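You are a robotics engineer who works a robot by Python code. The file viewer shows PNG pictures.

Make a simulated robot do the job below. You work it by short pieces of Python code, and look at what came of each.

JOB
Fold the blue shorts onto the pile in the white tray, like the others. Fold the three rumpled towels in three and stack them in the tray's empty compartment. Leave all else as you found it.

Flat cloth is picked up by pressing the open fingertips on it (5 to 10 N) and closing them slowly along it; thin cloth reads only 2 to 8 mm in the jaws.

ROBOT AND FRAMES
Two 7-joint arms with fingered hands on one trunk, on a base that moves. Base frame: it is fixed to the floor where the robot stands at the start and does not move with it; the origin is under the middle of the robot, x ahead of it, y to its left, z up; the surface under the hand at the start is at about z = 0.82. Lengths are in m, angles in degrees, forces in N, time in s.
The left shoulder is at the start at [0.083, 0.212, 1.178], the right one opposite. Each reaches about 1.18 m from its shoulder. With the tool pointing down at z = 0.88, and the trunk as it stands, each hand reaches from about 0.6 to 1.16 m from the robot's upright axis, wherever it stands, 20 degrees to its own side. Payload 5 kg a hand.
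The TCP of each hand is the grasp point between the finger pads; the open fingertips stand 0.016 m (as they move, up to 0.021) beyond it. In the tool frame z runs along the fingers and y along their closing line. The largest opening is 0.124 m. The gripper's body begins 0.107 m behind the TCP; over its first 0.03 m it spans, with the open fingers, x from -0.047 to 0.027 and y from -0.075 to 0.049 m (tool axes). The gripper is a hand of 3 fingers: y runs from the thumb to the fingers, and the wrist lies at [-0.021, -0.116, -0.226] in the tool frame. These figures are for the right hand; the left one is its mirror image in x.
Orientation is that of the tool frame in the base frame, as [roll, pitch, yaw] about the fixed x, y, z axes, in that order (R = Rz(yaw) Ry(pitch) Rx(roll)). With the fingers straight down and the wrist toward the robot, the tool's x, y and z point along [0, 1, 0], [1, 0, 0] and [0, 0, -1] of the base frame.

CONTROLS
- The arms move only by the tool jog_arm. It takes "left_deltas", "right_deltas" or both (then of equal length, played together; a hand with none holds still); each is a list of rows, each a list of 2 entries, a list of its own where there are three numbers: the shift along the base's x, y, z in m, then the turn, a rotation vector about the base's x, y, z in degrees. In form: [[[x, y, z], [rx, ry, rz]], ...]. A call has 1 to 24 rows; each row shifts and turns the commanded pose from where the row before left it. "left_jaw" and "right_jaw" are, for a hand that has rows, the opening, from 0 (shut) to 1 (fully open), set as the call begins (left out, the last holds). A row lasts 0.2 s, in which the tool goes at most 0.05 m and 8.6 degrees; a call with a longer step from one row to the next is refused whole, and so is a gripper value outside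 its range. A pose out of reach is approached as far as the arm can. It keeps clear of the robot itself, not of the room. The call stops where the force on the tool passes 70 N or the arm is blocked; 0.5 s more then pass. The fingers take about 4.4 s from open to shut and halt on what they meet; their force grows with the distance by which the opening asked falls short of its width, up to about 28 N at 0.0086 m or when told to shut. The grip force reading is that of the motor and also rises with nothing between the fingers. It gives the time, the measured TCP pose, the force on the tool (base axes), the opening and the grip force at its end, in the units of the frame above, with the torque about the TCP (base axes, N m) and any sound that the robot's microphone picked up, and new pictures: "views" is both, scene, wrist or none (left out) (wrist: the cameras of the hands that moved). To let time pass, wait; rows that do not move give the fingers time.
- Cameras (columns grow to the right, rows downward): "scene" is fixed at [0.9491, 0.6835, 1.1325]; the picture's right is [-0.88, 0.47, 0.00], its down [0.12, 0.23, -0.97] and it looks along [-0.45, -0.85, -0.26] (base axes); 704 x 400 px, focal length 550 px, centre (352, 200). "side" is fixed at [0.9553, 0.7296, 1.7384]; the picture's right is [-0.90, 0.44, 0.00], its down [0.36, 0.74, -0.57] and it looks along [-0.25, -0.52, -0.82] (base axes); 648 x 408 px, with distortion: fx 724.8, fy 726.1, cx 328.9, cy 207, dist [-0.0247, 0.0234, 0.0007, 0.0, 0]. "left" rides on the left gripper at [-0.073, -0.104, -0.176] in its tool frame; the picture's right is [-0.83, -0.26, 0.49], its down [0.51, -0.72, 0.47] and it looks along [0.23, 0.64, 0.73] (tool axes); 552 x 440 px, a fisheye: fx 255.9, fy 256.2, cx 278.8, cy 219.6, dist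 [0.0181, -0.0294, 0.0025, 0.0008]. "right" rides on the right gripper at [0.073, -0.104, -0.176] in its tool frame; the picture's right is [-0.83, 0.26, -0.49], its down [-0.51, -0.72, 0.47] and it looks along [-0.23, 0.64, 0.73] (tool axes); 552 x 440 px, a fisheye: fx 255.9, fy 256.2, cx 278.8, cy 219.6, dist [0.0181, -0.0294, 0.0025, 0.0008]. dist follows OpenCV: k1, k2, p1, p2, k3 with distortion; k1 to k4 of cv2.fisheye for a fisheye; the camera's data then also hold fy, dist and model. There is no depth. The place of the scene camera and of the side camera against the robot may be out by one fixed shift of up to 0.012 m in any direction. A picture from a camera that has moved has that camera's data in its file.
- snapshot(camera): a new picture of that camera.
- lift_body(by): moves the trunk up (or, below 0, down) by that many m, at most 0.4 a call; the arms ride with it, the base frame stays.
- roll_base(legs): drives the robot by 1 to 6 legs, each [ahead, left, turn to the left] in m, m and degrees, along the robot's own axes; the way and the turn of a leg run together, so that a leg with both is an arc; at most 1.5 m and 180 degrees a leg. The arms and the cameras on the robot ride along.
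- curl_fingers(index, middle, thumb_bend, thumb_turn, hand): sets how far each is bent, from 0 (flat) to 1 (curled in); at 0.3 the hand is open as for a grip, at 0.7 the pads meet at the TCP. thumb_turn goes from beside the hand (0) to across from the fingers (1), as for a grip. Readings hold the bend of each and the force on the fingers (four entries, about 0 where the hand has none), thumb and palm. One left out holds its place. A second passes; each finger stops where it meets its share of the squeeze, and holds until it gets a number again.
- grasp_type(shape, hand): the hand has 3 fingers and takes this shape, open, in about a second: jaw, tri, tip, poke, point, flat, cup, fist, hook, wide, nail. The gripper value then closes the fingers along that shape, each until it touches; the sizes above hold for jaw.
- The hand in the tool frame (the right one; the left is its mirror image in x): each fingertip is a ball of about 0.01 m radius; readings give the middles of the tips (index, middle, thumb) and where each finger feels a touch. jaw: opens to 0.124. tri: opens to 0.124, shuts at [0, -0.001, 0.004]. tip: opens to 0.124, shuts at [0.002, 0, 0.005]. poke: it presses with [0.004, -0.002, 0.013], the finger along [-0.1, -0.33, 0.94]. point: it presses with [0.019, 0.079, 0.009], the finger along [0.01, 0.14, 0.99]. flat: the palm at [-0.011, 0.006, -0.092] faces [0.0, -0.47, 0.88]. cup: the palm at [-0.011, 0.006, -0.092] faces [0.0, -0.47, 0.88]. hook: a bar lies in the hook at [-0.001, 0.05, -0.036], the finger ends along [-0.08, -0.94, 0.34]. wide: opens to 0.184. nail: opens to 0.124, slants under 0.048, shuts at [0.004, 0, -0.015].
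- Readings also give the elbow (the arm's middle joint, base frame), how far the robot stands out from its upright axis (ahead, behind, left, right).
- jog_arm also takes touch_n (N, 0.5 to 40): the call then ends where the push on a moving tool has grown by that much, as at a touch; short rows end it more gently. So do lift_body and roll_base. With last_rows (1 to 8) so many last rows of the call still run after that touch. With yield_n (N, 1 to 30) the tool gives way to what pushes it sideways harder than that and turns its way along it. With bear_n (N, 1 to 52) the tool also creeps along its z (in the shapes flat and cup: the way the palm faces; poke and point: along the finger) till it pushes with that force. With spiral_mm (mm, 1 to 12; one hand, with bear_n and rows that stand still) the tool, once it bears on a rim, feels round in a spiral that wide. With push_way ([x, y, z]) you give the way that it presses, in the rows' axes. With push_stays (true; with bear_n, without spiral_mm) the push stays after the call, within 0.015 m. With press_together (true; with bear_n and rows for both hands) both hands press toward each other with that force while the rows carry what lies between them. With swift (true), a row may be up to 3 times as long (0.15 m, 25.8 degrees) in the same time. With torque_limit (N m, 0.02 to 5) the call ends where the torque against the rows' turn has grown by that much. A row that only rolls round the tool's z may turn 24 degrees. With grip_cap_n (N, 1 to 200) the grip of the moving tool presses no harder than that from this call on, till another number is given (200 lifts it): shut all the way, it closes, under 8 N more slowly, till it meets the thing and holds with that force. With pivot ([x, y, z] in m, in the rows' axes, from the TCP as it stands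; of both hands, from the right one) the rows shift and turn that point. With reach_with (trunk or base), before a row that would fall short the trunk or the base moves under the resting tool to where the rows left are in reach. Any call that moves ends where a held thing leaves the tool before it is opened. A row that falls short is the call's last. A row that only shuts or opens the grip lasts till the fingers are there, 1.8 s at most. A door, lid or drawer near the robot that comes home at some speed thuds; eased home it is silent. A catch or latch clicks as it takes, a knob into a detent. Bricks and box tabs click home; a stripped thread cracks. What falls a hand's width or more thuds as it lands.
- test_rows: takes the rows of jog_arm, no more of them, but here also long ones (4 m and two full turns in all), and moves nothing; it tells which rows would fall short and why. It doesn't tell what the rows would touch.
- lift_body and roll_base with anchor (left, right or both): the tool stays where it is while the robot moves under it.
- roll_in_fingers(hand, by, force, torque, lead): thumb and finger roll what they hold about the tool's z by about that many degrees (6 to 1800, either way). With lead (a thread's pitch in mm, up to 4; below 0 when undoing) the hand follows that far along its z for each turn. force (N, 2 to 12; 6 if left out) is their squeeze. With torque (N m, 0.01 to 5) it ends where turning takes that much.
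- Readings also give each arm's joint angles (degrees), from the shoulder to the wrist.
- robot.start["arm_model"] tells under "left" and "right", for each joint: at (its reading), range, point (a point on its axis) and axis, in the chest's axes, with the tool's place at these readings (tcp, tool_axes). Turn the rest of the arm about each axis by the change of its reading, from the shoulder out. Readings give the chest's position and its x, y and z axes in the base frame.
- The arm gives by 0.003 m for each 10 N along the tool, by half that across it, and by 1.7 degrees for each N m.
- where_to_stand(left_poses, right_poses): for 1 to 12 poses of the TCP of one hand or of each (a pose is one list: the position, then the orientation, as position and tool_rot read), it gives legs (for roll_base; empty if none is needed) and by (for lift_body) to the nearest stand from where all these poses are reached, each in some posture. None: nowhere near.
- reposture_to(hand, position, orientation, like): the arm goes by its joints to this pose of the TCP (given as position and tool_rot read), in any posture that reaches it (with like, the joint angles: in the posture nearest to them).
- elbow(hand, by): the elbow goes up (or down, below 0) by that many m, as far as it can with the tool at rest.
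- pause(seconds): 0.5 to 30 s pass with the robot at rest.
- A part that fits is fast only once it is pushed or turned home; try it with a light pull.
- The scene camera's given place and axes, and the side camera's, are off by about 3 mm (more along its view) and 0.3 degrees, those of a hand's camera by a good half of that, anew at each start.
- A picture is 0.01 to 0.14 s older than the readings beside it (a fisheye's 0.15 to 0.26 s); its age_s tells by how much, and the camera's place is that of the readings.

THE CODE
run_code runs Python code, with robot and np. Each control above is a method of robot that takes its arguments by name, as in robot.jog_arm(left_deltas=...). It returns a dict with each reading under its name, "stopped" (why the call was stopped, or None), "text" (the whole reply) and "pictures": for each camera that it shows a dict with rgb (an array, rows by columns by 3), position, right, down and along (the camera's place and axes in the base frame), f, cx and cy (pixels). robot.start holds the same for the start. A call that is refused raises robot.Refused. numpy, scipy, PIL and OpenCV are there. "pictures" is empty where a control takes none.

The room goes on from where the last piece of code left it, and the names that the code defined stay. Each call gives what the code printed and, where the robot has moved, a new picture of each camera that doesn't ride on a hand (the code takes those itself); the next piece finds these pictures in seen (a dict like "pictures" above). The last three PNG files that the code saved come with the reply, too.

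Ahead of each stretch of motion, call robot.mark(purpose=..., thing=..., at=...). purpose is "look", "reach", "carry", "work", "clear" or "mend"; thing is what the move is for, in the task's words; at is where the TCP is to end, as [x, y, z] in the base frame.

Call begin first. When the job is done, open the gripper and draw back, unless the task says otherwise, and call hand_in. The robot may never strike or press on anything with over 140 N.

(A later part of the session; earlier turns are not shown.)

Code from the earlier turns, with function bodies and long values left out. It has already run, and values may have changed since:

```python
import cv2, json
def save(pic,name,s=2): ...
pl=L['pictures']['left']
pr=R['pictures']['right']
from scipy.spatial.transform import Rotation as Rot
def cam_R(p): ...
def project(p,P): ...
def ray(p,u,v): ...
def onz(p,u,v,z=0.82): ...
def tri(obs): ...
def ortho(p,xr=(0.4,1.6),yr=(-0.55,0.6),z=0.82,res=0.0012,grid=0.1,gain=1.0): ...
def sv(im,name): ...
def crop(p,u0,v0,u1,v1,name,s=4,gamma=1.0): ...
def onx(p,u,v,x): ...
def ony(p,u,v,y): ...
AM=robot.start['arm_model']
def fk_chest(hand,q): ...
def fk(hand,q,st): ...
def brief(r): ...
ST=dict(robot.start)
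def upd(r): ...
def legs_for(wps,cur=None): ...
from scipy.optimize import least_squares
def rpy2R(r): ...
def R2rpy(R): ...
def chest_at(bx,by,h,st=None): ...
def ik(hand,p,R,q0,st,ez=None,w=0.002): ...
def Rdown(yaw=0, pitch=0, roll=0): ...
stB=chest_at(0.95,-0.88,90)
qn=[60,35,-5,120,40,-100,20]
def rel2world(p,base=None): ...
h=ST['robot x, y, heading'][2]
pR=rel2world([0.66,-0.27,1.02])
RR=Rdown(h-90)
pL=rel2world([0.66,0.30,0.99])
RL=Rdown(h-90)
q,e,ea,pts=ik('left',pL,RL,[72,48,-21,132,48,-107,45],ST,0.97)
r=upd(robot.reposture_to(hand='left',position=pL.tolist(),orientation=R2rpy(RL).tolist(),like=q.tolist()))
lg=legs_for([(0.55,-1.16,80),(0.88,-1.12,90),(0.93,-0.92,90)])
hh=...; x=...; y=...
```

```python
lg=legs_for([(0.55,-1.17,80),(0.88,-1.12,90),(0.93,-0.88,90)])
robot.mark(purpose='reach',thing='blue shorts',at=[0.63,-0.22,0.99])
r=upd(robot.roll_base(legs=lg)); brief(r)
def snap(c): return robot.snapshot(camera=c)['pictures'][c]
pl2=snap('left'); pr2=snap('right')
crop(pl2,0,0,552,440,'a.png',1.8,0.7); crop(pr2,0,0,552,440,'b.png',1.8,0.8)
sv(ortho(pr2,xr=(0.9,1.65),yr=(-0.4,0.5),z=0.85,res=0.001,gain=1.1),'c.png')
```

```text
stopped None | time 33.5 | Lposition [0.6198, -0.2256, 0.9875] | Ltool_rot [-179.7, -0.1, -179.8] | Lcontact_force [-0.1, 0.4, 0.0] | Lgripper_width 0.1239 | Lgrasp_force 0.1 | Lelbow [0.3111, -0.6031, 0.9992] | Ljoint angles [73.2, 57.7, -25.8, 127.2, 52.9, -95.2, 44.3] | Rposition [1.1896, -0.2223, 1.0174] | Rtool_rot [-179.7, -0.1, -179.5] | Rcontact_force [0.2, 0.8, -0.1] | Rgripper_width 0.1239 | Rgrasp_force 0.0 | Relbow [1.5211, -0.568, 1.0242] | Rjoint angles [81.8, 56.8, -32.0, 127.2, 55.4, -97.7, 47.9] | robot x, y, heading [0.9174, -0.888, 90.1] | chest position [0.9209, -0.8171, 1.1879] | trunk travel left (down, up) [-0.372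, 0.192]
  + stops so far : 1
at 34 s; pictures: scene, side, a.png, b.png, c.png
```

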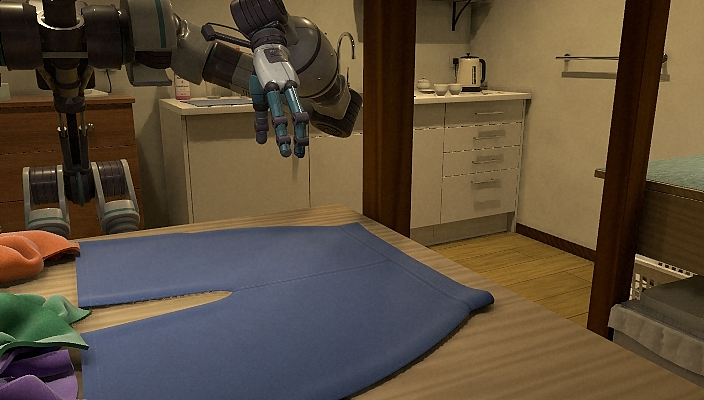

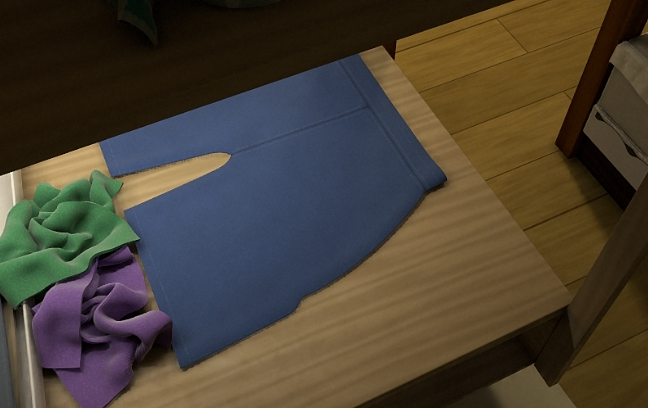

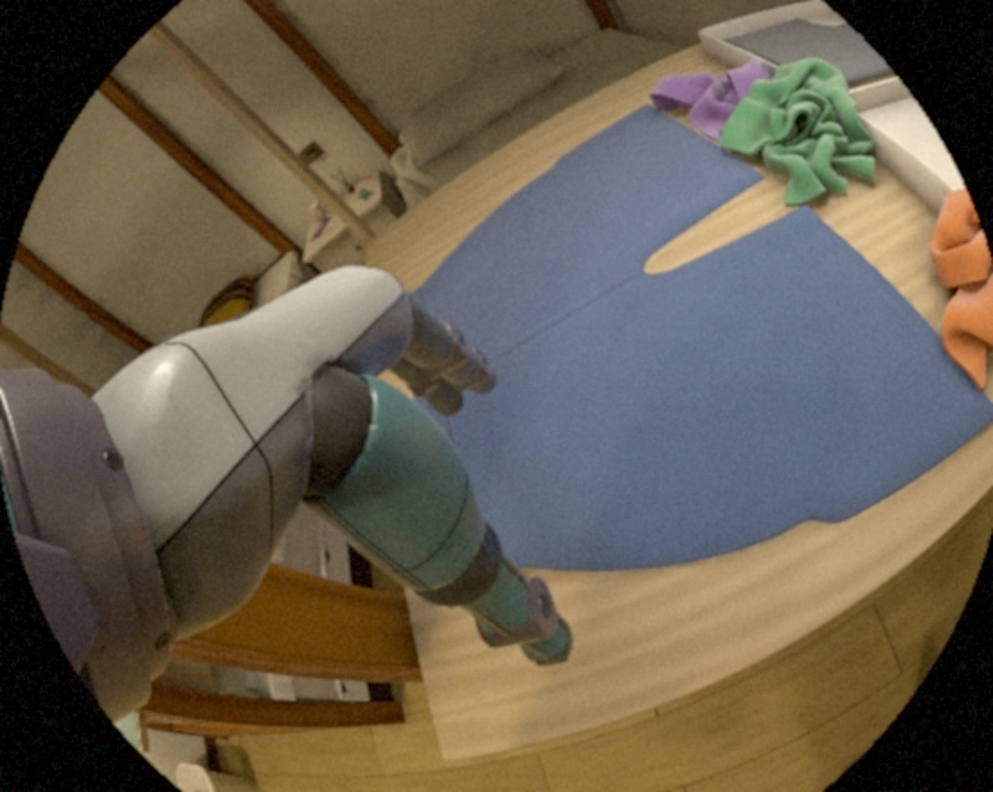

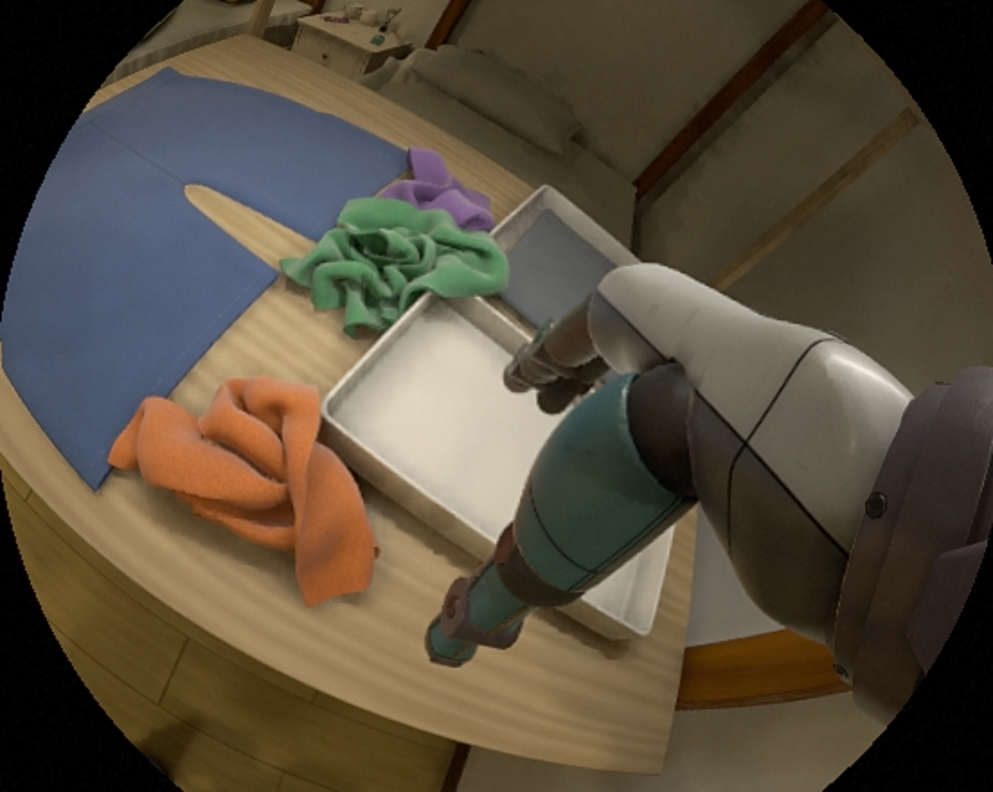

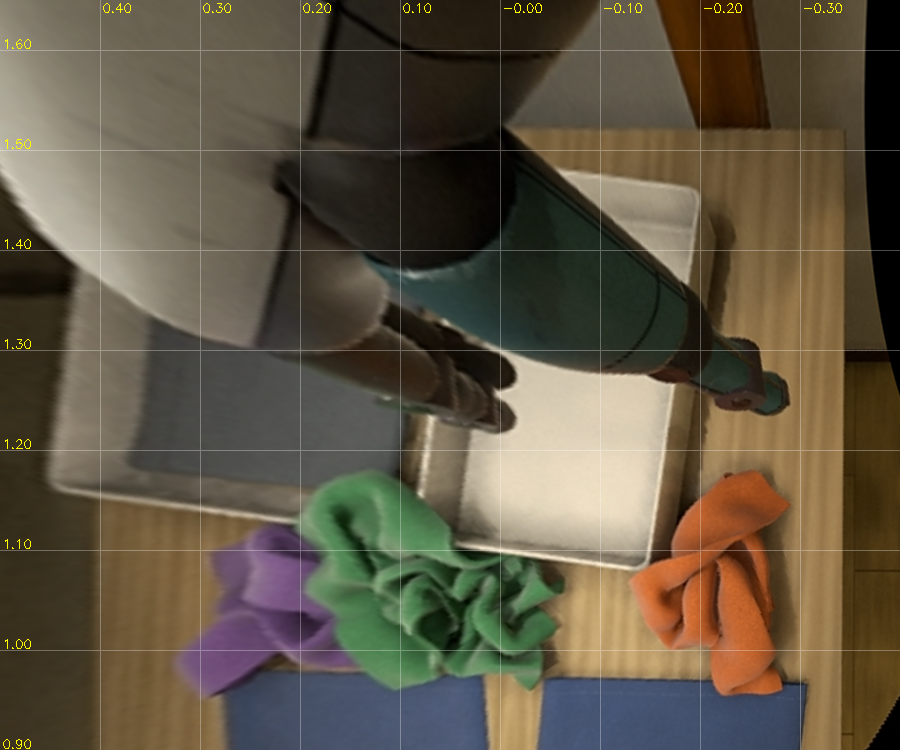

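```python
print('rim near-left',tri([(pr,236/2,38/2),(pl,432/2,222/2),(pr2,546/1.8,186/1.8),(pl2,700/1.8,32/1.8)]))
print('rim far right',tri([(pr,608/2,155/2),(pr2,647/1.8,634/1.8)]))
print('pile corner',tri([(pr,(80+252/5),122/5),(pr2,548/1.8,208/1.8),(pl2,728/1.8,40/1.8)]))
for z in (0.84,):
    a=ortho(pr,xr=(1.05,1.6),yr=(-0.25,0.5),z=z,res=0.001,gain=1.2,grid=0.05)
    b=ortho(pl2,xr=(1.05,1.6),yr=(-0.25,0.5),z=z,res=0.001,gain=1.2,grid=0.05)
sv(np.vstack([a,b]),'a.png')
crop(pr,115,0,260,70,'b.png',9,0.7)
```

```text
rim near-left (array([1.1609, 0.392 , 0.8711]), array([0.0069, 0.0044, 0.0011, 0.0038]))
rim far right (array([ 1.4309, -0.2161,  0.8719]), array([0.0101, 0.0101]))
pile corner (array([1.1825, 0.348 , 0.8563]), array([0.0056, 0.0046, 0.0016]))
at 34 s; pictures: a.png, b.png
```

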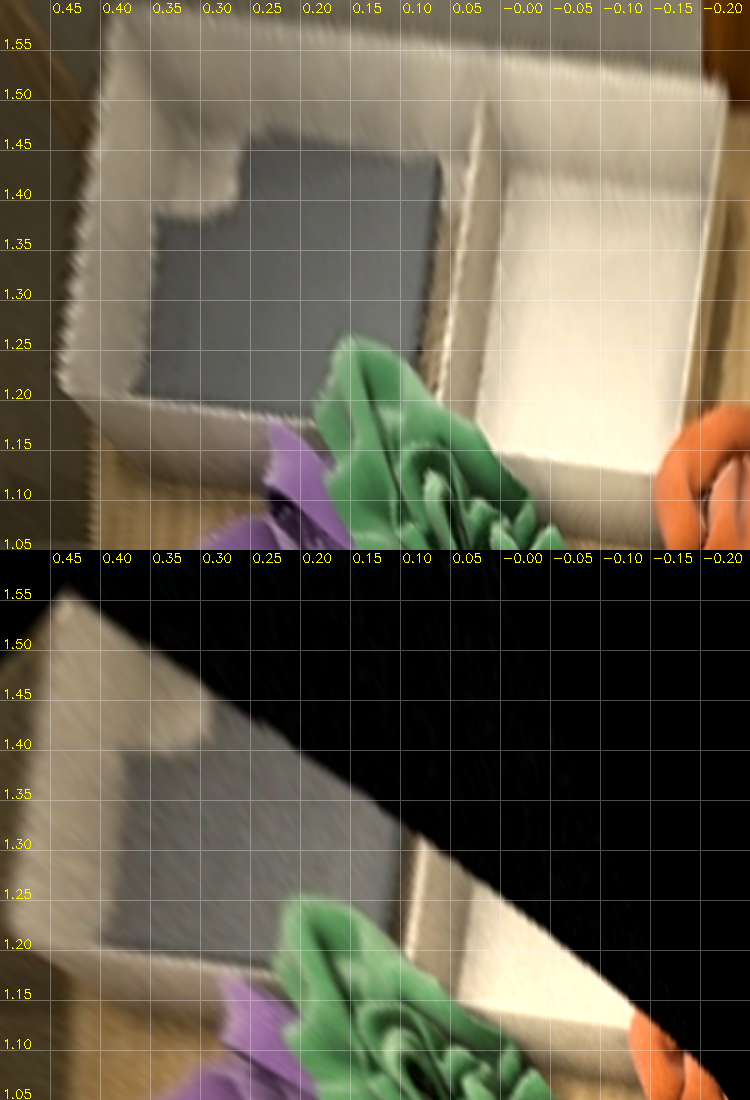

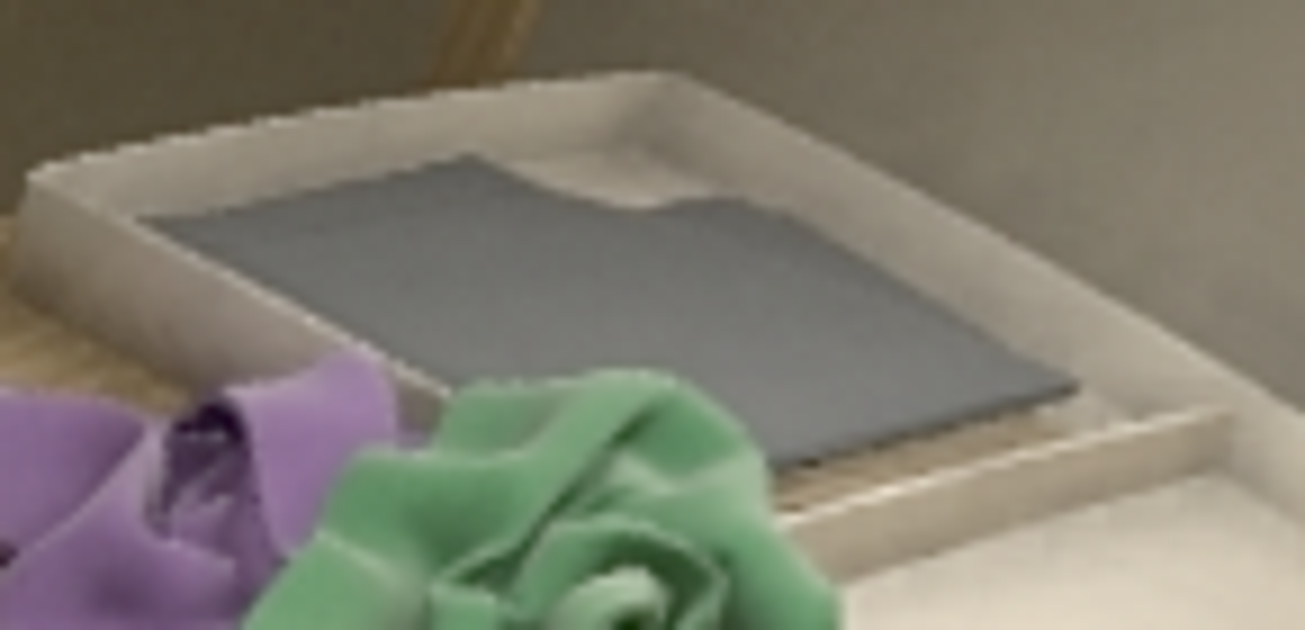

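```python
def pose(h): return np.array(ST[h+'_position'],float), rpy2R(ST[h+'_tool_rot'])
def mkrows(paths,step=0.04,astep=7.0,smooth=True):
    """paths: {hand:[(pos,R or None),...]} equal numbers of waypoints. returns {hand:rows}"""
    hs=list(paths); W={}
    for h in hs:
        p,R=pose(h); w=[(p,R)]
        for a,b in paths[h]:
            w.append((np.array(a,float) if a is not None else w[-1][0], b if b is not None else w[-1][1]))
        W[h]=w
    nseg=len(W[hs[0]])-1; steps=step if isinstance(step,(list,tuple)) else [step]*nseg
    T=[0]
    for i in range(nseg):
        T.append(T[-1]+max(1e-3,max(max(np.linalg.norm(W[h][i+1][0]-W[h][i][0])/steps[i],np.degrees(Rot.from_matrix(W[h][i+1][1]@W[h][i][1].T).magnitude())/astep) for h in hs)))
    n=int(np.ceil(T[-1]-1e-6)); ts=np.linspace(0,T[-1],n+1); out={}
    from scipy.spatial.transform import Slerp
    for h in hs:
        P=np.array([w[0] for w in W[h]])
        ps=np.stack([np.interp(ts,T,P[:,k]) for k in range(3)],1)
        Rs=Slerp(T,Rot.from_matrix([w[1] for w in W[h]]))(np.clip(ts,0,T[-1]))
        out[h]=[[(ps[i+1]-ps[i]).round(5).tolist(),(Rs[i+1]*Rs[i].inv()).as_rotvec(degrees=True).round(3).tolist()] for i in range(n)]
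    return out
def test(paths,**k):
    rows=mkrows(paths,step=0.5,astep=90)
    r=robot.test_rows(**{h+'_deltas':v for h,v in rows.items()}); 
    return [l for l in r['text'].split('\n') if 'fingertips' not in l]
def short(r):
    s='t=%.1f stop=%s'%(r['time'],r['stopped'])
    for h in('left','right'):
        s+='\n %s p%s rot%s F%s w%.4f g%.1f ff%s elb%s q%s'%(h[0].upper(),r[h+'_position'],r[h+'_tool_rot'],r[h+'_contact_force'],r[h+'_gripper_width'],r[h+'_grasp_force'],r[h+'_finger forces'],np.round(r[h+'_elbow'],2).tolist(),np.round(r[h+'_joint angles']).astype(int).tolist())
    s+='\n base %s chest %s'%(r['robot x, y, heading'],r['chest position'])
    for k in r:
        if k not in robot.start and k not in('stops so far',): s+='\n  + %s: %s'%(k,r[k])
    print(s)
def go(paths,step=0.04,astep=7.0,jaw=None,quiet=False,**kw):
    rows=mkrows(paths,step,astep); n=len(next(iter(rows.values())))
    nc=int(np.ceil(n/24)); cuts=np.linspace(0,n,nc+1).round().astype(int)
    for i in range(nc):
        a={h+'_deltas':v[cuts[i]:cuts[i+1]] for h,v in rows.items()}
        if jaw and i==0: a.update({h+'_jaw':float(v) for h,v in jaw.items()})
        r=upd(robot.jog_arm(**a,**kw))
        if r['stopped']: break
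    if not quiet: short(r)
    return r
robot.mark(purpose='look',thing='pile in the white tray',at=[1.3,-0.08,1.0])
P={'right':[([1.30,-0.08,1.0],Rdown(-48))]}
print(test(P))
r=go(P)
pr3=snap('right')
crop(pr3,0,0,552,440,'a.png',1.8,0.8)
sv(ortho(pr3,xr=(1.05,1.55),yr=(-0.25,0.45),z=0.85,res=0.0007,gain=1.2,grid=0.05),'c.png')
```

```text
['every row is in reach']
t=35.5 stop=None
 L p[0.6193, -0.2291, 0.99] rot[179.9, -0.1, -179.8] F[0.1, 0.1, 0.1] w0.1239 g0.1 ff[0.1, 0.0, 0.0, 0.0, 0.0, 0.1] elb[0.31, -0.6, 1.0] q[73, 58, -26, 127, 53, -95, 44]
 R p[1.2995, -0.0839, 1.0029] rot[-179.9, 0.0, 132.0] F[-0.1, -0.1, -0.2] w0.1239 g0.1 ff[0.1, 0.0, 0.1, 0.0, 0.0, 0.0] elb[1.46, -0.49, 1.02] q[90, 46, -39, 102, 32, -113, 71]
 base [0.9172, -0.8878, 90.1] chest [0.92, -0.8214, 1.1888]
  + right joints allow a turn about the tool's z of: [100.0, -230.0]
at 35 s; pictures: scene, side, a.png, c.png
```

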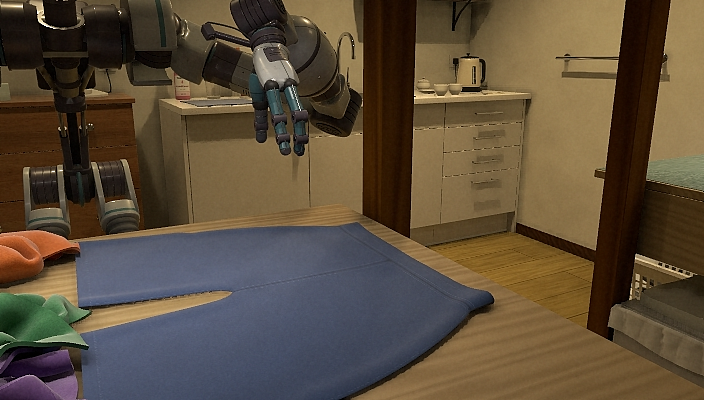

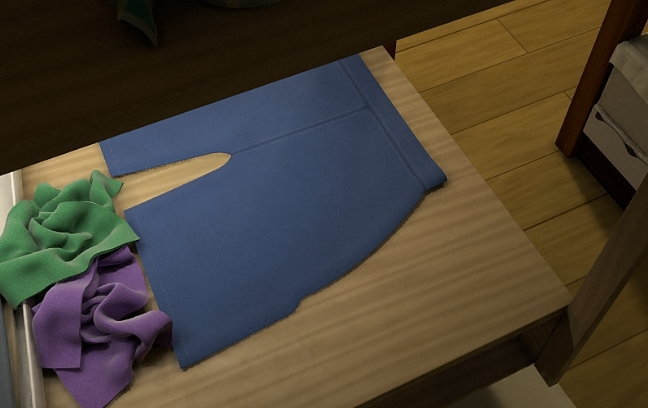

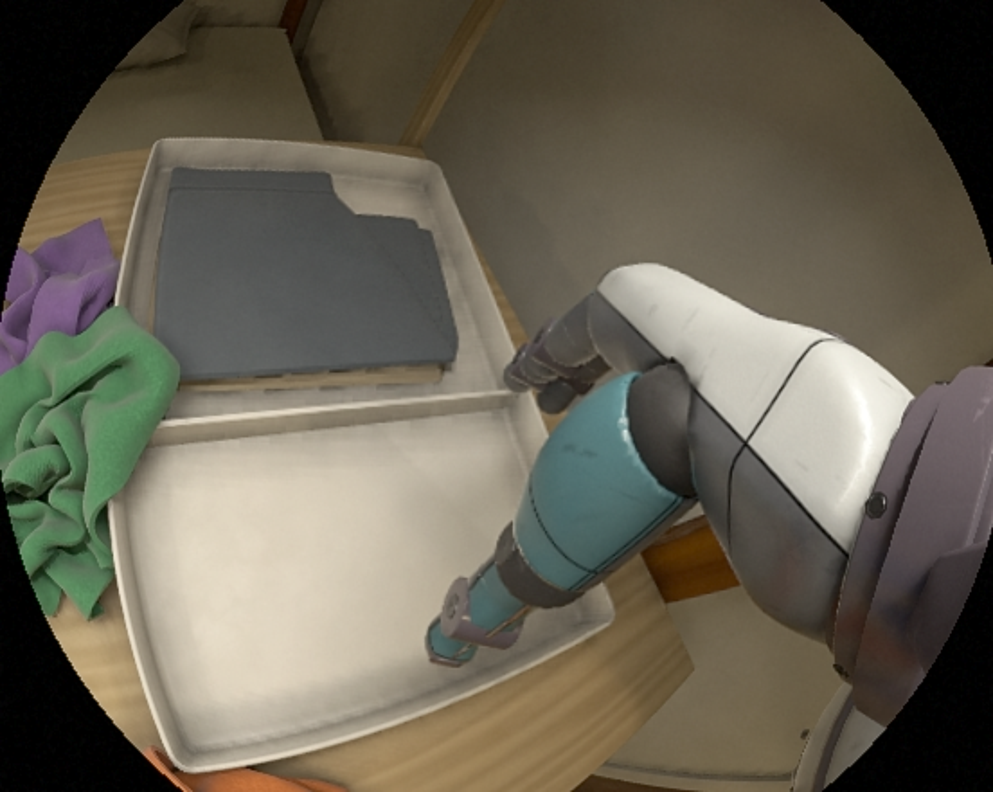

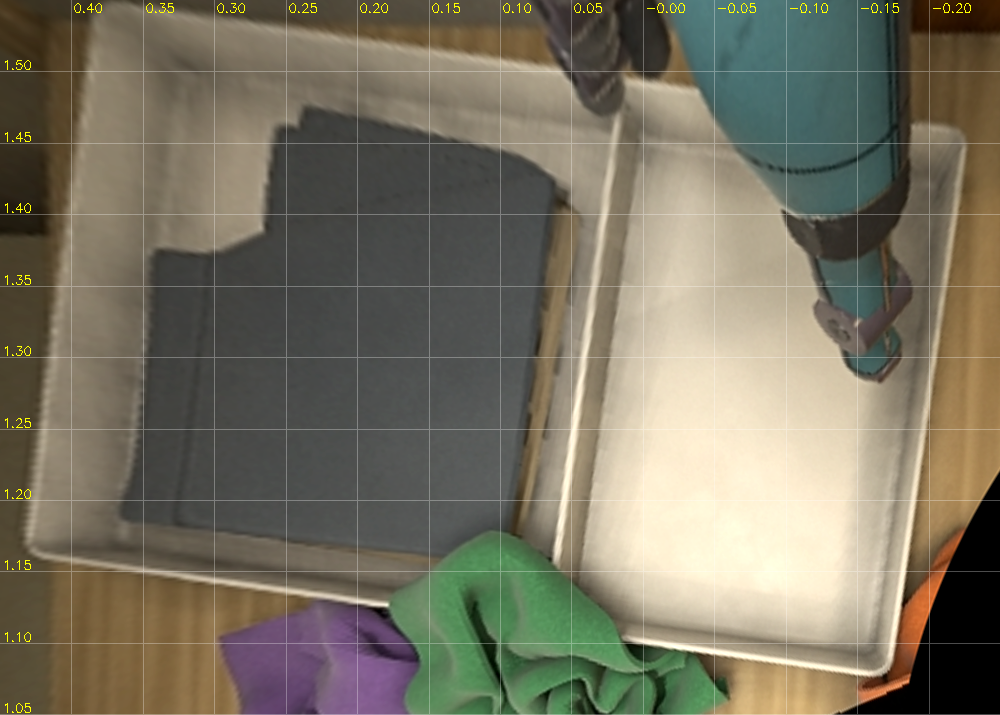

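```python
def jac(hand,q,st):
    P,R,_=fk(hand,q,st); J=np.zeros((6,7))
    for i in range(7):
        d=np.array(q,float); d[i]+=0.01; P2,R2,_=fk(hand,d,st)
        J[:3,i]=(P2-P)/np.radians(0.01); J[3:,i]=Rot.from_matrix(R2@R.T).as_rotvec()/np.radians(0.01)
    return P,R,J
def simpath(hand,q,st,wps,n=8):
    from scipy.spatial.transform import Slerp
    q=np.array(q,float); out=[]; rg=np.array(AM[hand]['range'])
    p0,R0,_=fk(hand,q,st)
    for p1,R1 in wps:
        p1=np.array(p1,float); sl=Slerp([0,1],Rot.from_matrix([R0,R1]))
        for t in np.linspace(0,1,n+1)[1:]:
            p=p0+(p1-p0)*t; Rt=sl(t).as_matrix()
            for it in range(6):
                P,R,J=jac(hand,q,st); e=np.r_[p-P,Rot.from_matrix(Rt@R.T).as_rotvec()]
                dq=J.T@np.linalg.solve(J@J.T+1e-4*np.eye(6),e); q=np.clip(q+np.degrees(dq),rg[:,0],rg[:,1])
                if np.linalg.norm(e)<1e-4: break
            P,R,pts=fk(hand,q,st); out.append((q.copy(),np.linalg.norm(P-p),pts,P,R))
        p0,R0=p1,R1
    return out
o=simpath('right',[81.8,56.8,-32.0,127.2,55.4,-97.7,47.9],ST,[([1.30,-0.08,1.0],Rdown(-48))]); print(o[-1][0].round(0),o[-1][2][3])
POSTS=[(0.355,0.425,-0.268,-0.195),(1.55,1.62,-0.275,-0.205)]
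def spheres(hand,pts,P,R):
    S=[]
    for t,rad in [(0,0.08),(0.25,0.065),(0.5,0.08),(0.65,0.09),(0.8,0.075),(1.0,0.07)]:
        a=pts[3]+(pts[4]-pts[3])*min(1,t/0.3) if t<0.3 else pts[4]+(pts[5]-pts[4])*(t-0.3)/0.7
        S.append((a,rad))
    for t in (0.3,0.6,0.85): S.append((pts[1]+(pts[3]-pts[1])*t,0.07))
    sg=1 if hand=='right' else -1
    S.append((P+R@np.array([sg*0.073,-0.104,-0.176]),0.035))
    S.append((P+R@np.array([-sg*0.01,-0.05,-0.15]),0.05))
    return S
def clear(hand,pts,P,R):
    dp=9; dt=9; ds=9
    for c,rad in spheres(hand,pts,P,R):
        for x0,x1,y0,y1 in POSTS:
            dp=min(dp,np.hypot(max(x0-c[0],0,c[0]-x1),max(y0-c[1],0,c[1]-y1))-rad)
        dt=min(dt,np.linalg.norm([max(0.43-c[0],0,c[0]-1.55),max(-0.36-c[1],0),max(c[2]-0.82,0)])-rad)
        ds=min(ds,np.linalg.norm([max(0.38-c[0],0,c[0]-1.58),max(-0.06-c[1],0),max(1.425-c[2],0)])-rad)
    return dp,dt,ds
def report(hand,o,every=8):
    c=np.array([clear(hand,x[2],x[3],x[4]) for x in o])
    print(hand,'maxerr %.3f'%max(x[1] for x in o),'min clear post/table/shelf',c.min(0).round(3))
    for i in range(every-1,len(o),every): print('   ',o[i][3].round(2),o[i][0].round(0),'elb',o[i][2][3].round(2),c[max(0,i-every+1):i+1].min(0).round(2))
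for B,yl,yr in [((1.0,-0.80,100),30,15),((1.05,-0.80,105),35,20)]:
    stB=chest_at(*B); print(B)
    o=simpath('left',ST['left_joint angles'],stB,[([0.505,-0.18,0.84],Rdown(yl)),([0.505,-0.1,0.98],Rdown(yl)),([0.505,0,1.02],Rdown(yl)),([0.505,0.1,0.98],Rdown(yl)),([0.505,0.19,0.85],Rdown(yl))]); report('left',o)
    o=simpath('right',ST['right_joint angles'],stB,[([0.915,-0.295,0.84],Rdown(yr)),([0.915,-0.17,1.06],Rdown(yr)),([0.915,0,1.11],Rdown(yr)),([0.915,0.17,1.06],Rdown(yr)),([0.915,0.3,0.85],Rdown(yr))]); report('right',o)
```

```text
[  90.   46.  -40.  101.   32. -112.   71.] [ 1.4609 -0.4913  1.0227]
(1.0, -0.8, 100)
left maxerr 0.000 min clear post/table/shelf [-0.03   0.119  0.117]
    [ 0.5  -0.18  0.84] [ 59.  59. -28. 119.  36. -85.  57.] elb [ 0.36 -0.68  0.96] [0.05 0.12 0.27]
    [ 0.51 -0.1   0.98] [ 80.  50. -30. 109.  40. -98.  49.] elb [ 0.38 -0.56  0.99] [-0.01  0.13  0.2 ]
    [ 0.51 -0.    1.02] [ 92.  41. -35.  93.  36. -98.  42.] elb [ 0.43 -0.47  1.02] [-0.03  0.15  0.12]
    [0.51 0.1  0.98] [ 96.  32. -39.  74.  32. -88.  38.] elb [ 0.48 -0.41  1.03] [-0.03  0.13  0.12]
    [0.51 0.19 0.85] [ 98.  21. -42.  47.  27. -69.  34.] elb [ 0.55 -0.36  1.02] [-0.    0.12  0.17]
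right maxerr 0.003 min clear post/table/shelf [ 0.013 -0.021  0.029]
    [ 0.92 -0.3   0.84] [  74.   32.  -64.  141.   22. -110.   71.] elb [ 1.36 -0.34  0.88] [ 0.01 -0.02  0.15]
    [ 0.91 -0.17  1.06] [  98.   28.  -49.  127.   48. -115.   64.] elb [ 1.33 -0.24  1.03] [ 0.12 -0.01  0.19]
    [ 0.92 -0.    1.11] [ 105.   27.  -48.  102.   48. -104.   47.] elb [ 1.31 -0.22  1.08] [0.14 0.14 0.03]
    [0.92 0.17 1.06] [108.  20. -51.  72.  44. -86.  32.] elb [ 1.26 -0.21  1.1 ] [0.16 0.18 0.03]
    [0.92 0.3  0.85] [107.   6. -53.  28.  44. -56.  14.] elb [ 1.14 -0.21  1.08] [0.22 0.13 0.1 ]
(1.05, -0.8, 105)
left maxerr 0.000 min clear post/table/shelf [-0.004  0.118  0.116]
    [ 0.51 -0.18  0.84] [ 64.  54. -31. 113.  34. -87.  54.] elb [ 0.42 -0.69  0.95] [0.05 0.12 0.3 ]
    [ 0.51 -0.1   0.98] [ 84.  45. -33. 103.  37. -98.  47.] elb [ 0.43 -0.57  0.99] [0.01 0.13 0.19]
    [ 0.51 -0.    1.02] [ 95.  36. -37.  86.  34. -96.  42.] elb [ 0.48 -0.48  1.03] [-0.    0.16  0.12]
    [0.51 0.1  0.98] [100.  26. -41.  65.  29. -85.  38.] elb [ 0.53 -0.42  1.04] [0.   0.15 0.12]
    [0.51 0.19 0.85] [104.  13. -44.  31.  26. -63.  33.] elb [ 0.63 -0.35  1.06] [0.03 0.13 0.17]
right maxerr 0.002 min clear post/table/shelf [-0.009 -0.019  0.028]
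    [ 0.92 -0.3   0.84] [  75.   31.  -63.  139.   22. -109.   71.] elb [ 1.37 -0.31  0.88] [-0.01 -0.02  0.15]
    [ 0.91 -0.17  1.06] [  97.   28.  -47.  126.   47. -115.   62.] elb [ 1.33 -0.22  1.02] [ 0.11 -0.01  0.18]
    [ 0.92 -0.    1.11] [ 104.   28.  -46.  101.   47. -104.   45.] elb [ 1.32 -0.2   1.07] [0.14 0.13 0.03]
    [0.92 0.17 1.06] [107.  23. -48.  73.  44. -86.  29.] elb [ 1.27 -0.19  1.09] [0.15 0.17 0.03]
    [0.92 0.3  0.85] [105.  10. -50.  31.  44. -57.  11.] elb [ 1.17 -0.2   1.07] [0.2  0.13 0.1 ]
at 35 s; pictures: none, as the robot has not moved
```

```python
def Rd(yaw=0,pitch=0,roll=0):
    # roll>0 leans the wrist toward world +x ; pitch>0 tips fingers toward world +y (applied in world axes)
    return Rot.from_euler('y',roll,degrees=True).as_matrix()@Rot.from_euler('x',pitch,degrees=True).as_matrix()@Rdown(yaw)
for B,yl,rl,yr in [((1.0,-0.90,90),20,18,10),((1.02,-0.90,97),20,18,10),((0.98,-0.90,100),25,22,10)]:
    st1=chest_at(*B); st2=chest_at(B[0],B[1]+0.11,B[2]); print(B)
    o=simpath('left',ST['left_joint angles'],st1,[([0.505,-0.18,0.84],Rd(yl)),([0.505,-0.15,0.93],Rd(yl,0,rl*0.6)),([0.505,-0.06,0.99],Rd(yl,0,rl))]); 
    o+=simpath('left',o[-1][0],st2,[([0.505,0.05,0.99],Rd(yl,0,rl)),([0.505,0.13,0.94],Rd(yl,0,rl)),([0.505,0.19,0.85],Rd(yl,0,rl*0.6))]); report('left',o)
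    o=simpath('right',ST['right_joint angles'],st1,[([0.915,-0.295,0.84],Rd(yr)),([0.915,-0.22,1.0],Rd(yr)),([0.915,-0.06,1.07],Rd(yr))])
    o+=simpath('right',o[-1][0],st2,[([0.915,0.05,1.07],Rd(yr)),([0.915,0.2,1.0],Rd(yr)),([0.915,0.3,0.85],Rd(yr))]); report('right',o)
a=ortho(pl2,xr=(0.4,1.1),yr=(-0.4,0.4),z=0.823,res=0.0011,gain=1.3,grid=0.05)
b=ortho(pr2,xr=(0.4,1.1),yr=(-0.4,0.4),z=0.823,res=0.0011,gain=1.3,grid=0.05)
sv(np.hstack([a,b]),'a.png')
```

```text
(1.0, -0.9, 90)
left maxerr 0.000 min clear post/table/shelf [-0.007  0.089  0.157]
    [ 0.51 -0.18  0.84] [ 55.  65. -22. 109.  43. -75.  48.] elb [ 0.36 -0.7   1.  ] [0.03 0.12 0.3 ]
    [ 0.51 -0.15  0.93] [ 70.  61. -27. 109.  36. -88.  42.] elb [ 0.38 -0.64  1.01] [0.04 0.13 0.28]
    [ 0.51 -0.06  0.99] [ 85.  51. -35.  96.  27. -93.  32.] elb [ 0.43 -0.55  1.02] [0.02 0.18 0.18]
    [0.51 0.05 0.99] [ 85.  51. -35.  96.  27. -93.  32.] elb [ 0.43 -0.44  1.02] [-0.    0.13  0.16]
    [0.51 0.13 0.94] [ 89.  44. -38.  81.  23. -84.  29.] elb [ 0.48 -0.39  1.01] [-0.01  0.11  0.16]
    [0.51 0.19 0.85] [ 89.  37. -38.  64.  25. -72.  28.] elb [ 0.52 -0.36  0.99] [0.   0.09 0.22]
right maxerr 0.214 min clear post/table/shelf [0.079 0.043 0.06 ]
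    [ 0.92 -0.3   0.84] [  81.   22.  -65.  124.   24. -102.   65.] elb [ 1.36 -0.46  0.9 ] [0.08 0.04 0.2 ]
    [ 0.92 -0.22  1.  ] [  94.   17.  -54.  116.   37. -109.   58.] elb [ 1.32 -0.39  0.99] [0.17 0.04 0.27]
    [ 0.92 -0.06  1.07] [105.  12. -51.  89.  40. -99.  44.] elb [ 1.29 -0.36  1.06] [0.17 0.1  0.1 ]
    [0.92 0.05 1.07] [105.  12. -51.  89.  40. -99.  44.] elb [ 1.29 -0.25  1.06] [0.18 0.16 0.06]
    [0.92 0.2  1.  ] [108.   4. -53.  58.  38. -80.  32.] elb [ 1.22 -0.24  1.08] [0.19 0.16 0.07]
    [0.75 0.28 0.99] [120. -23. -48.   2.  48. -38.  -1.] elb [ 1.   -0.28  1.2 ] [0.26 0.15 0.15]
(1.02, -0.9, 97)
left maxerr 0.000 min clear post/table/shelf [0.008 0.104 0.157]
    [ 0.51 -0.18  0.84] [ 65.  56. -28. 104.  40. -78.  41.] elb [ 0.4  -0.71  0.96] [0.03 0.12 0.33]
    [ 0.51 -0.15  0.93] [ 77.  52. -33. 104.  34. -89.  37.] elb [ 0.41 -0.65  0.99] [0.04 0.13 0.28]
    [ 0.51 -0.06  0.99] [ 91.  43. -40.  90.  26. -91.  29.] elb [ 0.45 -0.56  1.02] [0.03 0.18 0.18]
    [0.51 0.05 0.99] [ 91.  43. -40.  90.  26. -91.  29.] elb [ 0.45 -0.45  1.02] [0.01 0.13 0.16]
    [0.51 0.13 0.94] [ 94.  35. -43.  74.  22. -81.  27.] elb [ 0.5  -0.4   1.01] [0.01 0.12 0.16]
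    [0.51 0.19 0.85] [ 94.  28. -42.  55.  24. -68.  25.] elb [ 0.55 -0.36  1.  ] [0.02 0.1  0.22]
right maxerr 0.000 min clear post/table/shelf [0.077 0.023 0.06 ]
    [ 0.92 -0.3   0.84] [  79.   27.  -62.  126.   24. -104.   68.] elb [ 1.36 -0.43  0.9 ] [0.08 0.02 0.18]
    [ 0.92 -0.22  1.  ] [  93.   22.  -52.  118.   37. -111.   61.] elb [ 1.33 -0.36  0.98] [0.16 0.02 0.27]
    [ 0.92 -0.06  1.07] [ 103.   19.  -49.   93.   39. -101.   47.] elb [ 1.29 -0.33  1.06] [0.16 0.09 0.1 ]
    [0.92 0.05 1.07] [ 103.   19.  -49.   93.   39. -101.   47.] elb [ 1.29 -0.22  1.06] [0.18 0.16 0.06]
    [0.92 0.2  1.  ] [106.  12. -51.  65.  37. -82.  34.] elb [ 1.24 -0.21  1.07] [0.18 0.16 0.07]
    [0.92 0.3  0.85] [108.  -1. -52.  23.  38. -56.  20.] elb [ 1.13 -0.22  1.09] [0.24 0.13 0.15]
(0.98, -0.9, 100)
left maxerr 0.000 min clear post/table/shelf [0.001 0.104 0.167]
    [ 0.51 -0.18  0.84] [ 70.  49. -34. 106.  34. -84.  47.] elb [ 0.38 -0.69  0.94] [0.04 0.12 0.34]
    [ 0.51 -0.15  0.93] [ 82.  45. -40. 105.  26. -95.  43.] elb [ 0.39 -0.62  0.97] [0.05 0.12 0.28]
    [ 0.51 -0.06  0.99] [ 94.  36. -46.  91.  18. -96.  35.] elb [ 0.44 -0.54  1.01] [0.03 0.17 0.19]
    [0.51 0.05 0.99] [ 94.  36. -46.  91.  18. -96.  35.] elb [ 0.44 -0.43  1.01] [0.   0.13 0.17]
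    [0.51 0.13 0.94] [ 96.  29. -49.  75.  15. -85.  35.] elb [ 0.48 -0.39  1.01] [0.   0.12 0.17]
    [0.51 0.19 0.85] [ 96.  22. -47.  56.  18. -71.  34.] elb [ 0.53 -0.36  1.  ] [0.02 0.1  0.23]
right maxerr 0.000 min clear post/table/shelf [0.1   0.032 0.06 ]
    [ 0.92 -0.3   0.84] [  76.   35.  -58.  131.   25. -103.   67.] elb [ 1.37 -0.44  0.9 ] [0.1  0.03 0.18]
    [ 0.92 -0.22  1.  ] [  91.   30.  -48.  123.   40. -111.   61.] elb [ 1.33 -0.37  0.98] [0.16 0.03 0.27]
    [ 0.92 -0.06  1.07] [ 101.   26.  -47.   98.   42. -102.   46.] elb [ 1.29 -0.33  1.05] [0.16 0.09 0.1 ]
    [0.92 0.05 1.07] [ 101.   26.  -47.   98.   42. -102.   46.] elb [ 1.29 -0.22  1.05] [0.18 0.15 0.06]
    [0.92 0.2  1.  ] [103.  20. -49.  71.  38. -84.  34.] elb [ 1.24 -0.21  1.06] [0.18 0.15 0.07]
    [0.92 0.3  0.85] [103.  10. -51.  38.  37. -61.  22.] elb [ 1.15 -0.21  1.05] [0.24 0.13 0.15]
at 35 s; pictures: a.png
```

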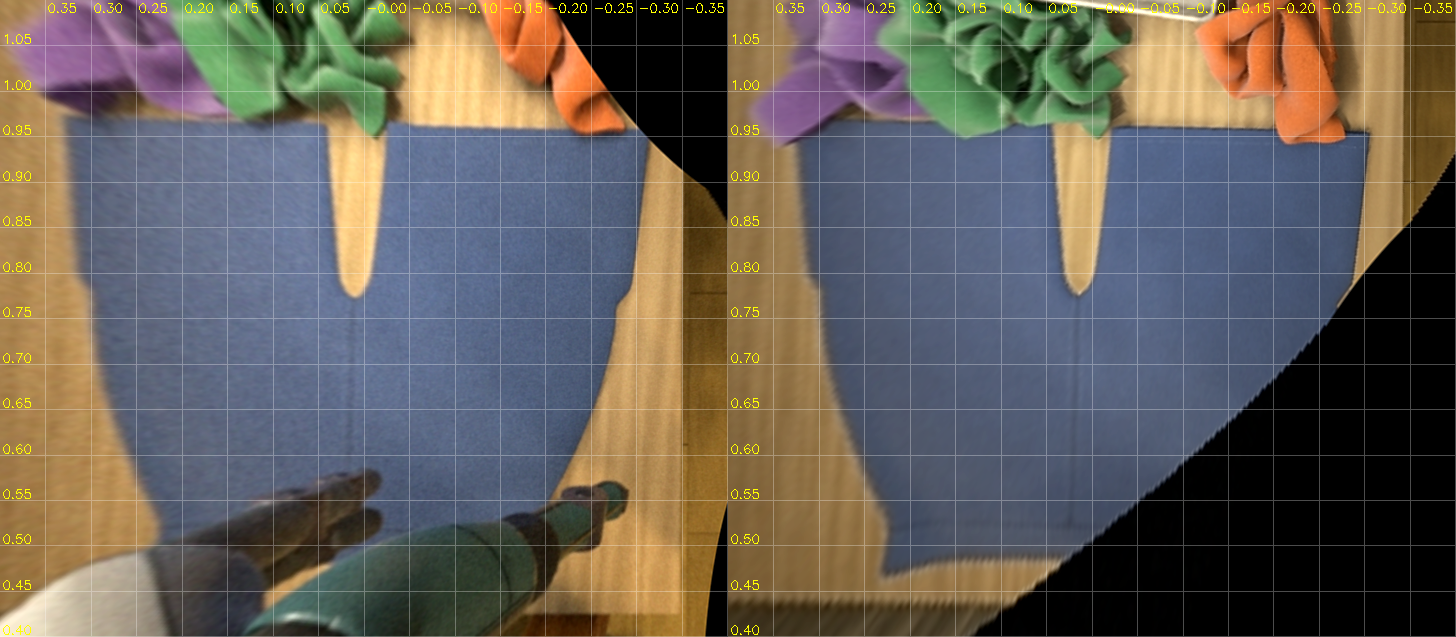

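```python
def tips(h,st=None):
    st=st or ST; p=np.array(st[h+'_position']); R=rpy2R(st[h+'_tool_rot'])
    return np.array(st[h+'_fingertips'])@R.T+p
def overlay(p,pts,name=None,s=2,box=None,gamma=0.8):
    a=((p['rgb']/255.)**gamma*255).astype(np.uint8); u0=v0=0
    if box: u0,v0,u1,v1=box; a=a[v0:v1,u0:u1]
    im=cv2.resize(a,None,fx=s,fy=s,interpolation=cv2.INTER_CUBIC)
    for P in pts:
        u,v=project(p,np.array([P]))[0]; cv2.drawMarker(im,(int((u-u0+0.5)*s),int((v-v0+0.5)*s)),(255,0,0),0,9,1)
    if name: sv(im,name)
    return im
pl3=snap('left'); sc3=snap('scene')
overlay(sc3,tips('left'),'a.png',s=6,box=(230,80,340,180))
sv(ortho(pl3,xr=(0.4,1.1),yr=(-0.4,0.4),z=0.823,res=0.001,gain=1.3,grid=0.05),'b.png')
print(pl3['position'],pl2['position'])
```

```text
[ 0.6924 -0.3331  1.1659] [ 0.6932 -0.3285  1.1641]
at 35 s; pictures: a.png, b.png
```

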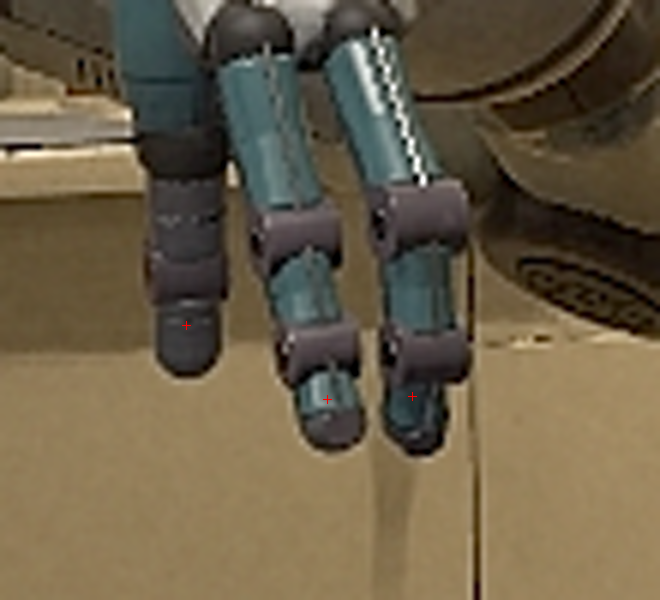

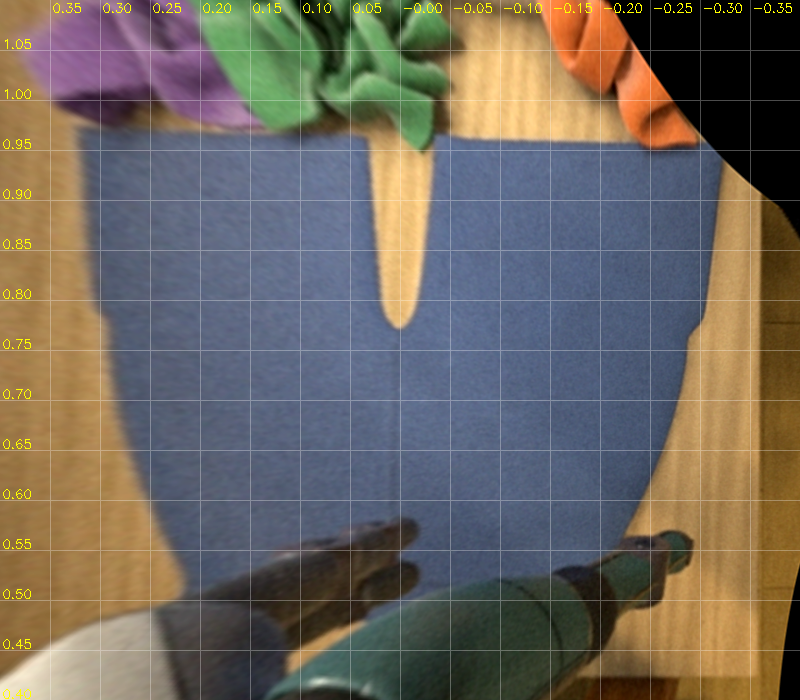

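```python
def swivel(hand,q,st,ez):
    P,R,_=fk(hand,q,st); return ik(hand,P,R,q,st,ez)[0]
for B,yl,yl2,rl,yr,ezl,ezr in [((1.02,-0.90,97),20,35,22,10,0.90,1.09),((1.05,-0.89,102),25,35,22,15,0.92,1.08),((1.05,-0.89,102),25,40,25,15,0.88,1.08)]:
    st1=chest_at(*B); st2=chest_at(B[0],B[1]+0.11,B[2]); print(B)
    o=simpath('left',swivel('left',ST['left_joint angles'],ST,ezl),st1,[([0.51,-0.18,0.84],Rd(yl)),([0.51,-0.15,0.93],Rd(yl2,0,rl*0.6)),([0.51,-0.06,0.99],Rd(yl2,0,rl))]); 
    o+=simpath('left',o[-1][0],st2,[([0.51,0.05,0.99],Rd(yl2,0,rl)),([0.51,0.13,0.94],Rd(yl2,0,rl)),([0.51,0.19,0.85],Rd(yl,0,rl*0.8))]); report('left',o)
    o=simpath('right',swivel('right',ST['right_joint angles'],ST,ezr),st1,[([0.915,-0.295,0.84],Rd(yr)),([0.915,-0.22,1.0],Rd(yr)),([0.915,-0.06,1.07],Rd(yr))])
    o+=simpath('right',o[-1][0],st2,[([0.915,0.05,1.07],Rd(yr)),([0.915,0.2,1.0],Rd(yr)),([0.915,0.3,0.85],Rd(yr))]); report('right',o)
```

```text
(1.02, -0.9, 97)
left maxerr 0.000 min clear post/table/shelf [0.038 0.067 0.174]
    [ 0.51 -0.18  0.84] [ 58.  42. -11. 104.  31. -87.  28.] elb [ 0.47 -0.69  0.87] [0.04 0.09 0.33]
    [ 0.51 -0.15  0.93] [  71.   39.  -21.  105.   12. -101.   38.] elb [ 0.48 -0.61  0.91] [0.05 0.1  0.28]
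    [ 0.51 -0.06  0.99] [ 85.  33. -30.  91.   4. -99.  33.] elb [ 0.51 -0.53  0.96] [0.07 0.13 0.2 ]
    [0.51 0.05 0.99] [ 85.  33. -30.  91.   4. -99.  33.] elb [ 0.51 -0.42  0.96] [0.05 0.07 0.17]
    [0.51 0.13 0.94] [ 88.  27. -33.  75.   1. -89.  34.] elb [ 0.56 -0.38  0.97] [0.05 0.07 0.18]
    [0.51 0.19 0.85] [ 90.  24. -33.  58.  11. -71.  21.] elb [ 0.58 -0.36  0.97] [0.08 0.07 0.23]
right maxerr 0.000 min clear post/table/shelf [0.058 0.073 0.06 ]
    [ 0.92 -0.3   0.84] [ 91.  31. -74. 126.  31. -99.  78.] elb [ 1.39 -0.39  0.97] [0.06 0.07 0.18]
    [ 0.92 -0.22  1.  ] [ 103.   28.  -64.  118.   46. -104.   70.] elb [ 1.37 -0.35  1.06] [0.11 0.08 0.27]
    [ 0.92 -0.06  1.07] [111.  24. -61.  93.  49. -95.  54.] elb [ 1.33 -0.33  1.11] [0.12 0.16 0.1 ]
    [0.92 0.05 1.07] [111.  24. -61.  93.  49. -95.  54.] elb [ 1.33 -0.22  1.11] [0.14 0.21 0.06]
    [0.92 0.2  1.  ] [111.  16. -63.  65.  46. -78.  40.] elb [ 1.26 -0.21  1.11] [0.15 0.21 0.07]
    [0.92 0.3  0.85] [110.  -0. -63.  23.  48. -54.  22.] elb [ 1.13 -0.22  1.1 ] [0.21 0.13 0.15]
(1.05, -0.89, 102)
left maxerr 0.000 min clear post/table/shelf [0.047 0.084 0.174]
    [ 0.51 -0.18  0.84] [ 64.  41. -19. 101.  30. -86.  33.] elb [ 0.48 -0.7   0.89] [0.05 0.1  0.34]
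    [ 0.51 -0.15  0.93] [ 75.  38. -27. 102.  14. -98.  38.] elb [ 0.49 -0.63  0.92] [0.05 0.11 0.28]
    [ 0.51 -0.06  0.99] [ 88.  31. -35.  88.   6. -96.  33.] elb [ 0.53 -0.54  0.97] [0.07 0.14 0.2 ]
    [0.51 0.05 0.99] [ 88.  31. -35.  88.   6. -96.  33.] elb [ 0.53 -0.43  0.97] [0.06 0.09 0.17]
    [0.51 0.13 0.94] [ 92.  25. -38.  71.   3. -86.  34.] elb [ 0.57 -0.39  0.98] [0.06 0.08 0.18]
    [0.51 0.19 0.85] [ 94.  20. -38.  53.  10. -69.  26.] elb [ 0.6  -0.36  0.99] [0.09 0.08 0.23]
right maxerr 0.000 min clear post/table/shelf [0.043 0.06  0.06 ]
    [ 0.92 -0.3   0.84] [ 88.  33. -71. 128.  30. -99.  76.] elb [ 1.39 -0.36  0.96] [0.04 0.06 0.17]
    [ 0.92 -0.22  1.  ] [ 101.   31.  -61.  121.   46. -104.   68.] elb [ 1.37 -0.32  1.05] [0.1  0.07 0.26]
    [ 0.92 -0.06  1.07] [109.  27. -58.  96.  49. -95.  51.] elb [ 1.34 -0.3   1.1 ] [0.11 0.15 0.1 ]
    [0.92 0.05 1.07] [109.  27. -58.  96.  49. -95.  51.] elb [ 1.34 -0.19  1.1 ] [0.13 0.2  0.06]
    [0.92 0.2  1.  ] [109.  21. -60.  69.  47. -79.  37.] elb [ 1.29 -0.18  1.1 ] [0.13 0.2  0.07]
    [0.92 0.3  0.85] [106.   9. -61.  36.  47. -58.  23.] elb [ 1.19 -0.19  1.07] [0.19 0.13 0.15]
(1.05, -0.89, 102)
left maxerr 0.000 min clear post/table/shelf [0.047 0.063 0.185]
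    [ 0.51 -0.18  0.84] [ 62.  35. -12. 101.  25. -89.  27.] elb [ 0.52 -0.68  0.86] [0.05 0.09 0.34]
    [ 0.51 -0.15  0.93] [  73.   33.  -22.  102.    5. -101.   36.] elb [ 0.53 -0.61  0.89] [0.05 0.09 0.28]
    [ 0.51 -0.06  0.99] [ 86.  27. -31.  88.  -4. -98.  33.] elb [ 0.55 -0.53  0.95] [0.09 0.12 0.21]
    [0.51 0.05 0.99] [ 86.  27. -31.  88.  -4. -98.  33.] elb [ 0.55 -0.42  0.95] [0.08 0.07 0.19]
    [0.51 0.13 0.94] [ 90.  21. -34.  71.  -6. -87.  35.] elb [ 0.59 -0.38  0.96] [0.09 0.06 0.19]
    [0.51 0.19 0.85] [ 92.  18. -34.  53.   4. -69.  24.] elb [ 0.62 -0.36  0.98] [0.11 0.07 0.24]
right maxerr 0.000 min clear post/table/shelf [0.043 0.06  0.06 ]
    [ 0.92 -0.3   0.84] [ 88.  33. -71. 128.  30. -99.  76.] elb [ 1.39 -0.36  0.96] [0.04 0.06 0.17]
    [ 0.92 -0.22  1.  ] [ 101.   31.  -61.  121.   46. -104.   68.] elb [ 1.37 -0.32  1.05] [0.1  0.07 0.26]
    [ 0.92 -0.06  1.07] [109.  27. -58.  96.  49. -95.  51.] elb [ 1.34 -0.3   1.1 ] [0.11 0.15 0.1 ]
    [0.92 0.05 1.07] [109.  27. -58.  96.  49. -95.  51.] elb [ 1.34 -0.19  1.1 ] [0.13 0.2  0.06]
    [0.92 0.2  1.  ] [109.  21. -60.  69.  47. -79.  37.] elb [ 1.29 -0.18  1.1 ] [0.13 0.2  0.07]
    [0.92 0.3  0.85] [106.   9. -61.  36.  47. -58.  23.] elb [ 1.19 -0.19  1.07] [0.19 0.13 0.15]
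at 35 s; pictures: none, as the robot has not moved
```

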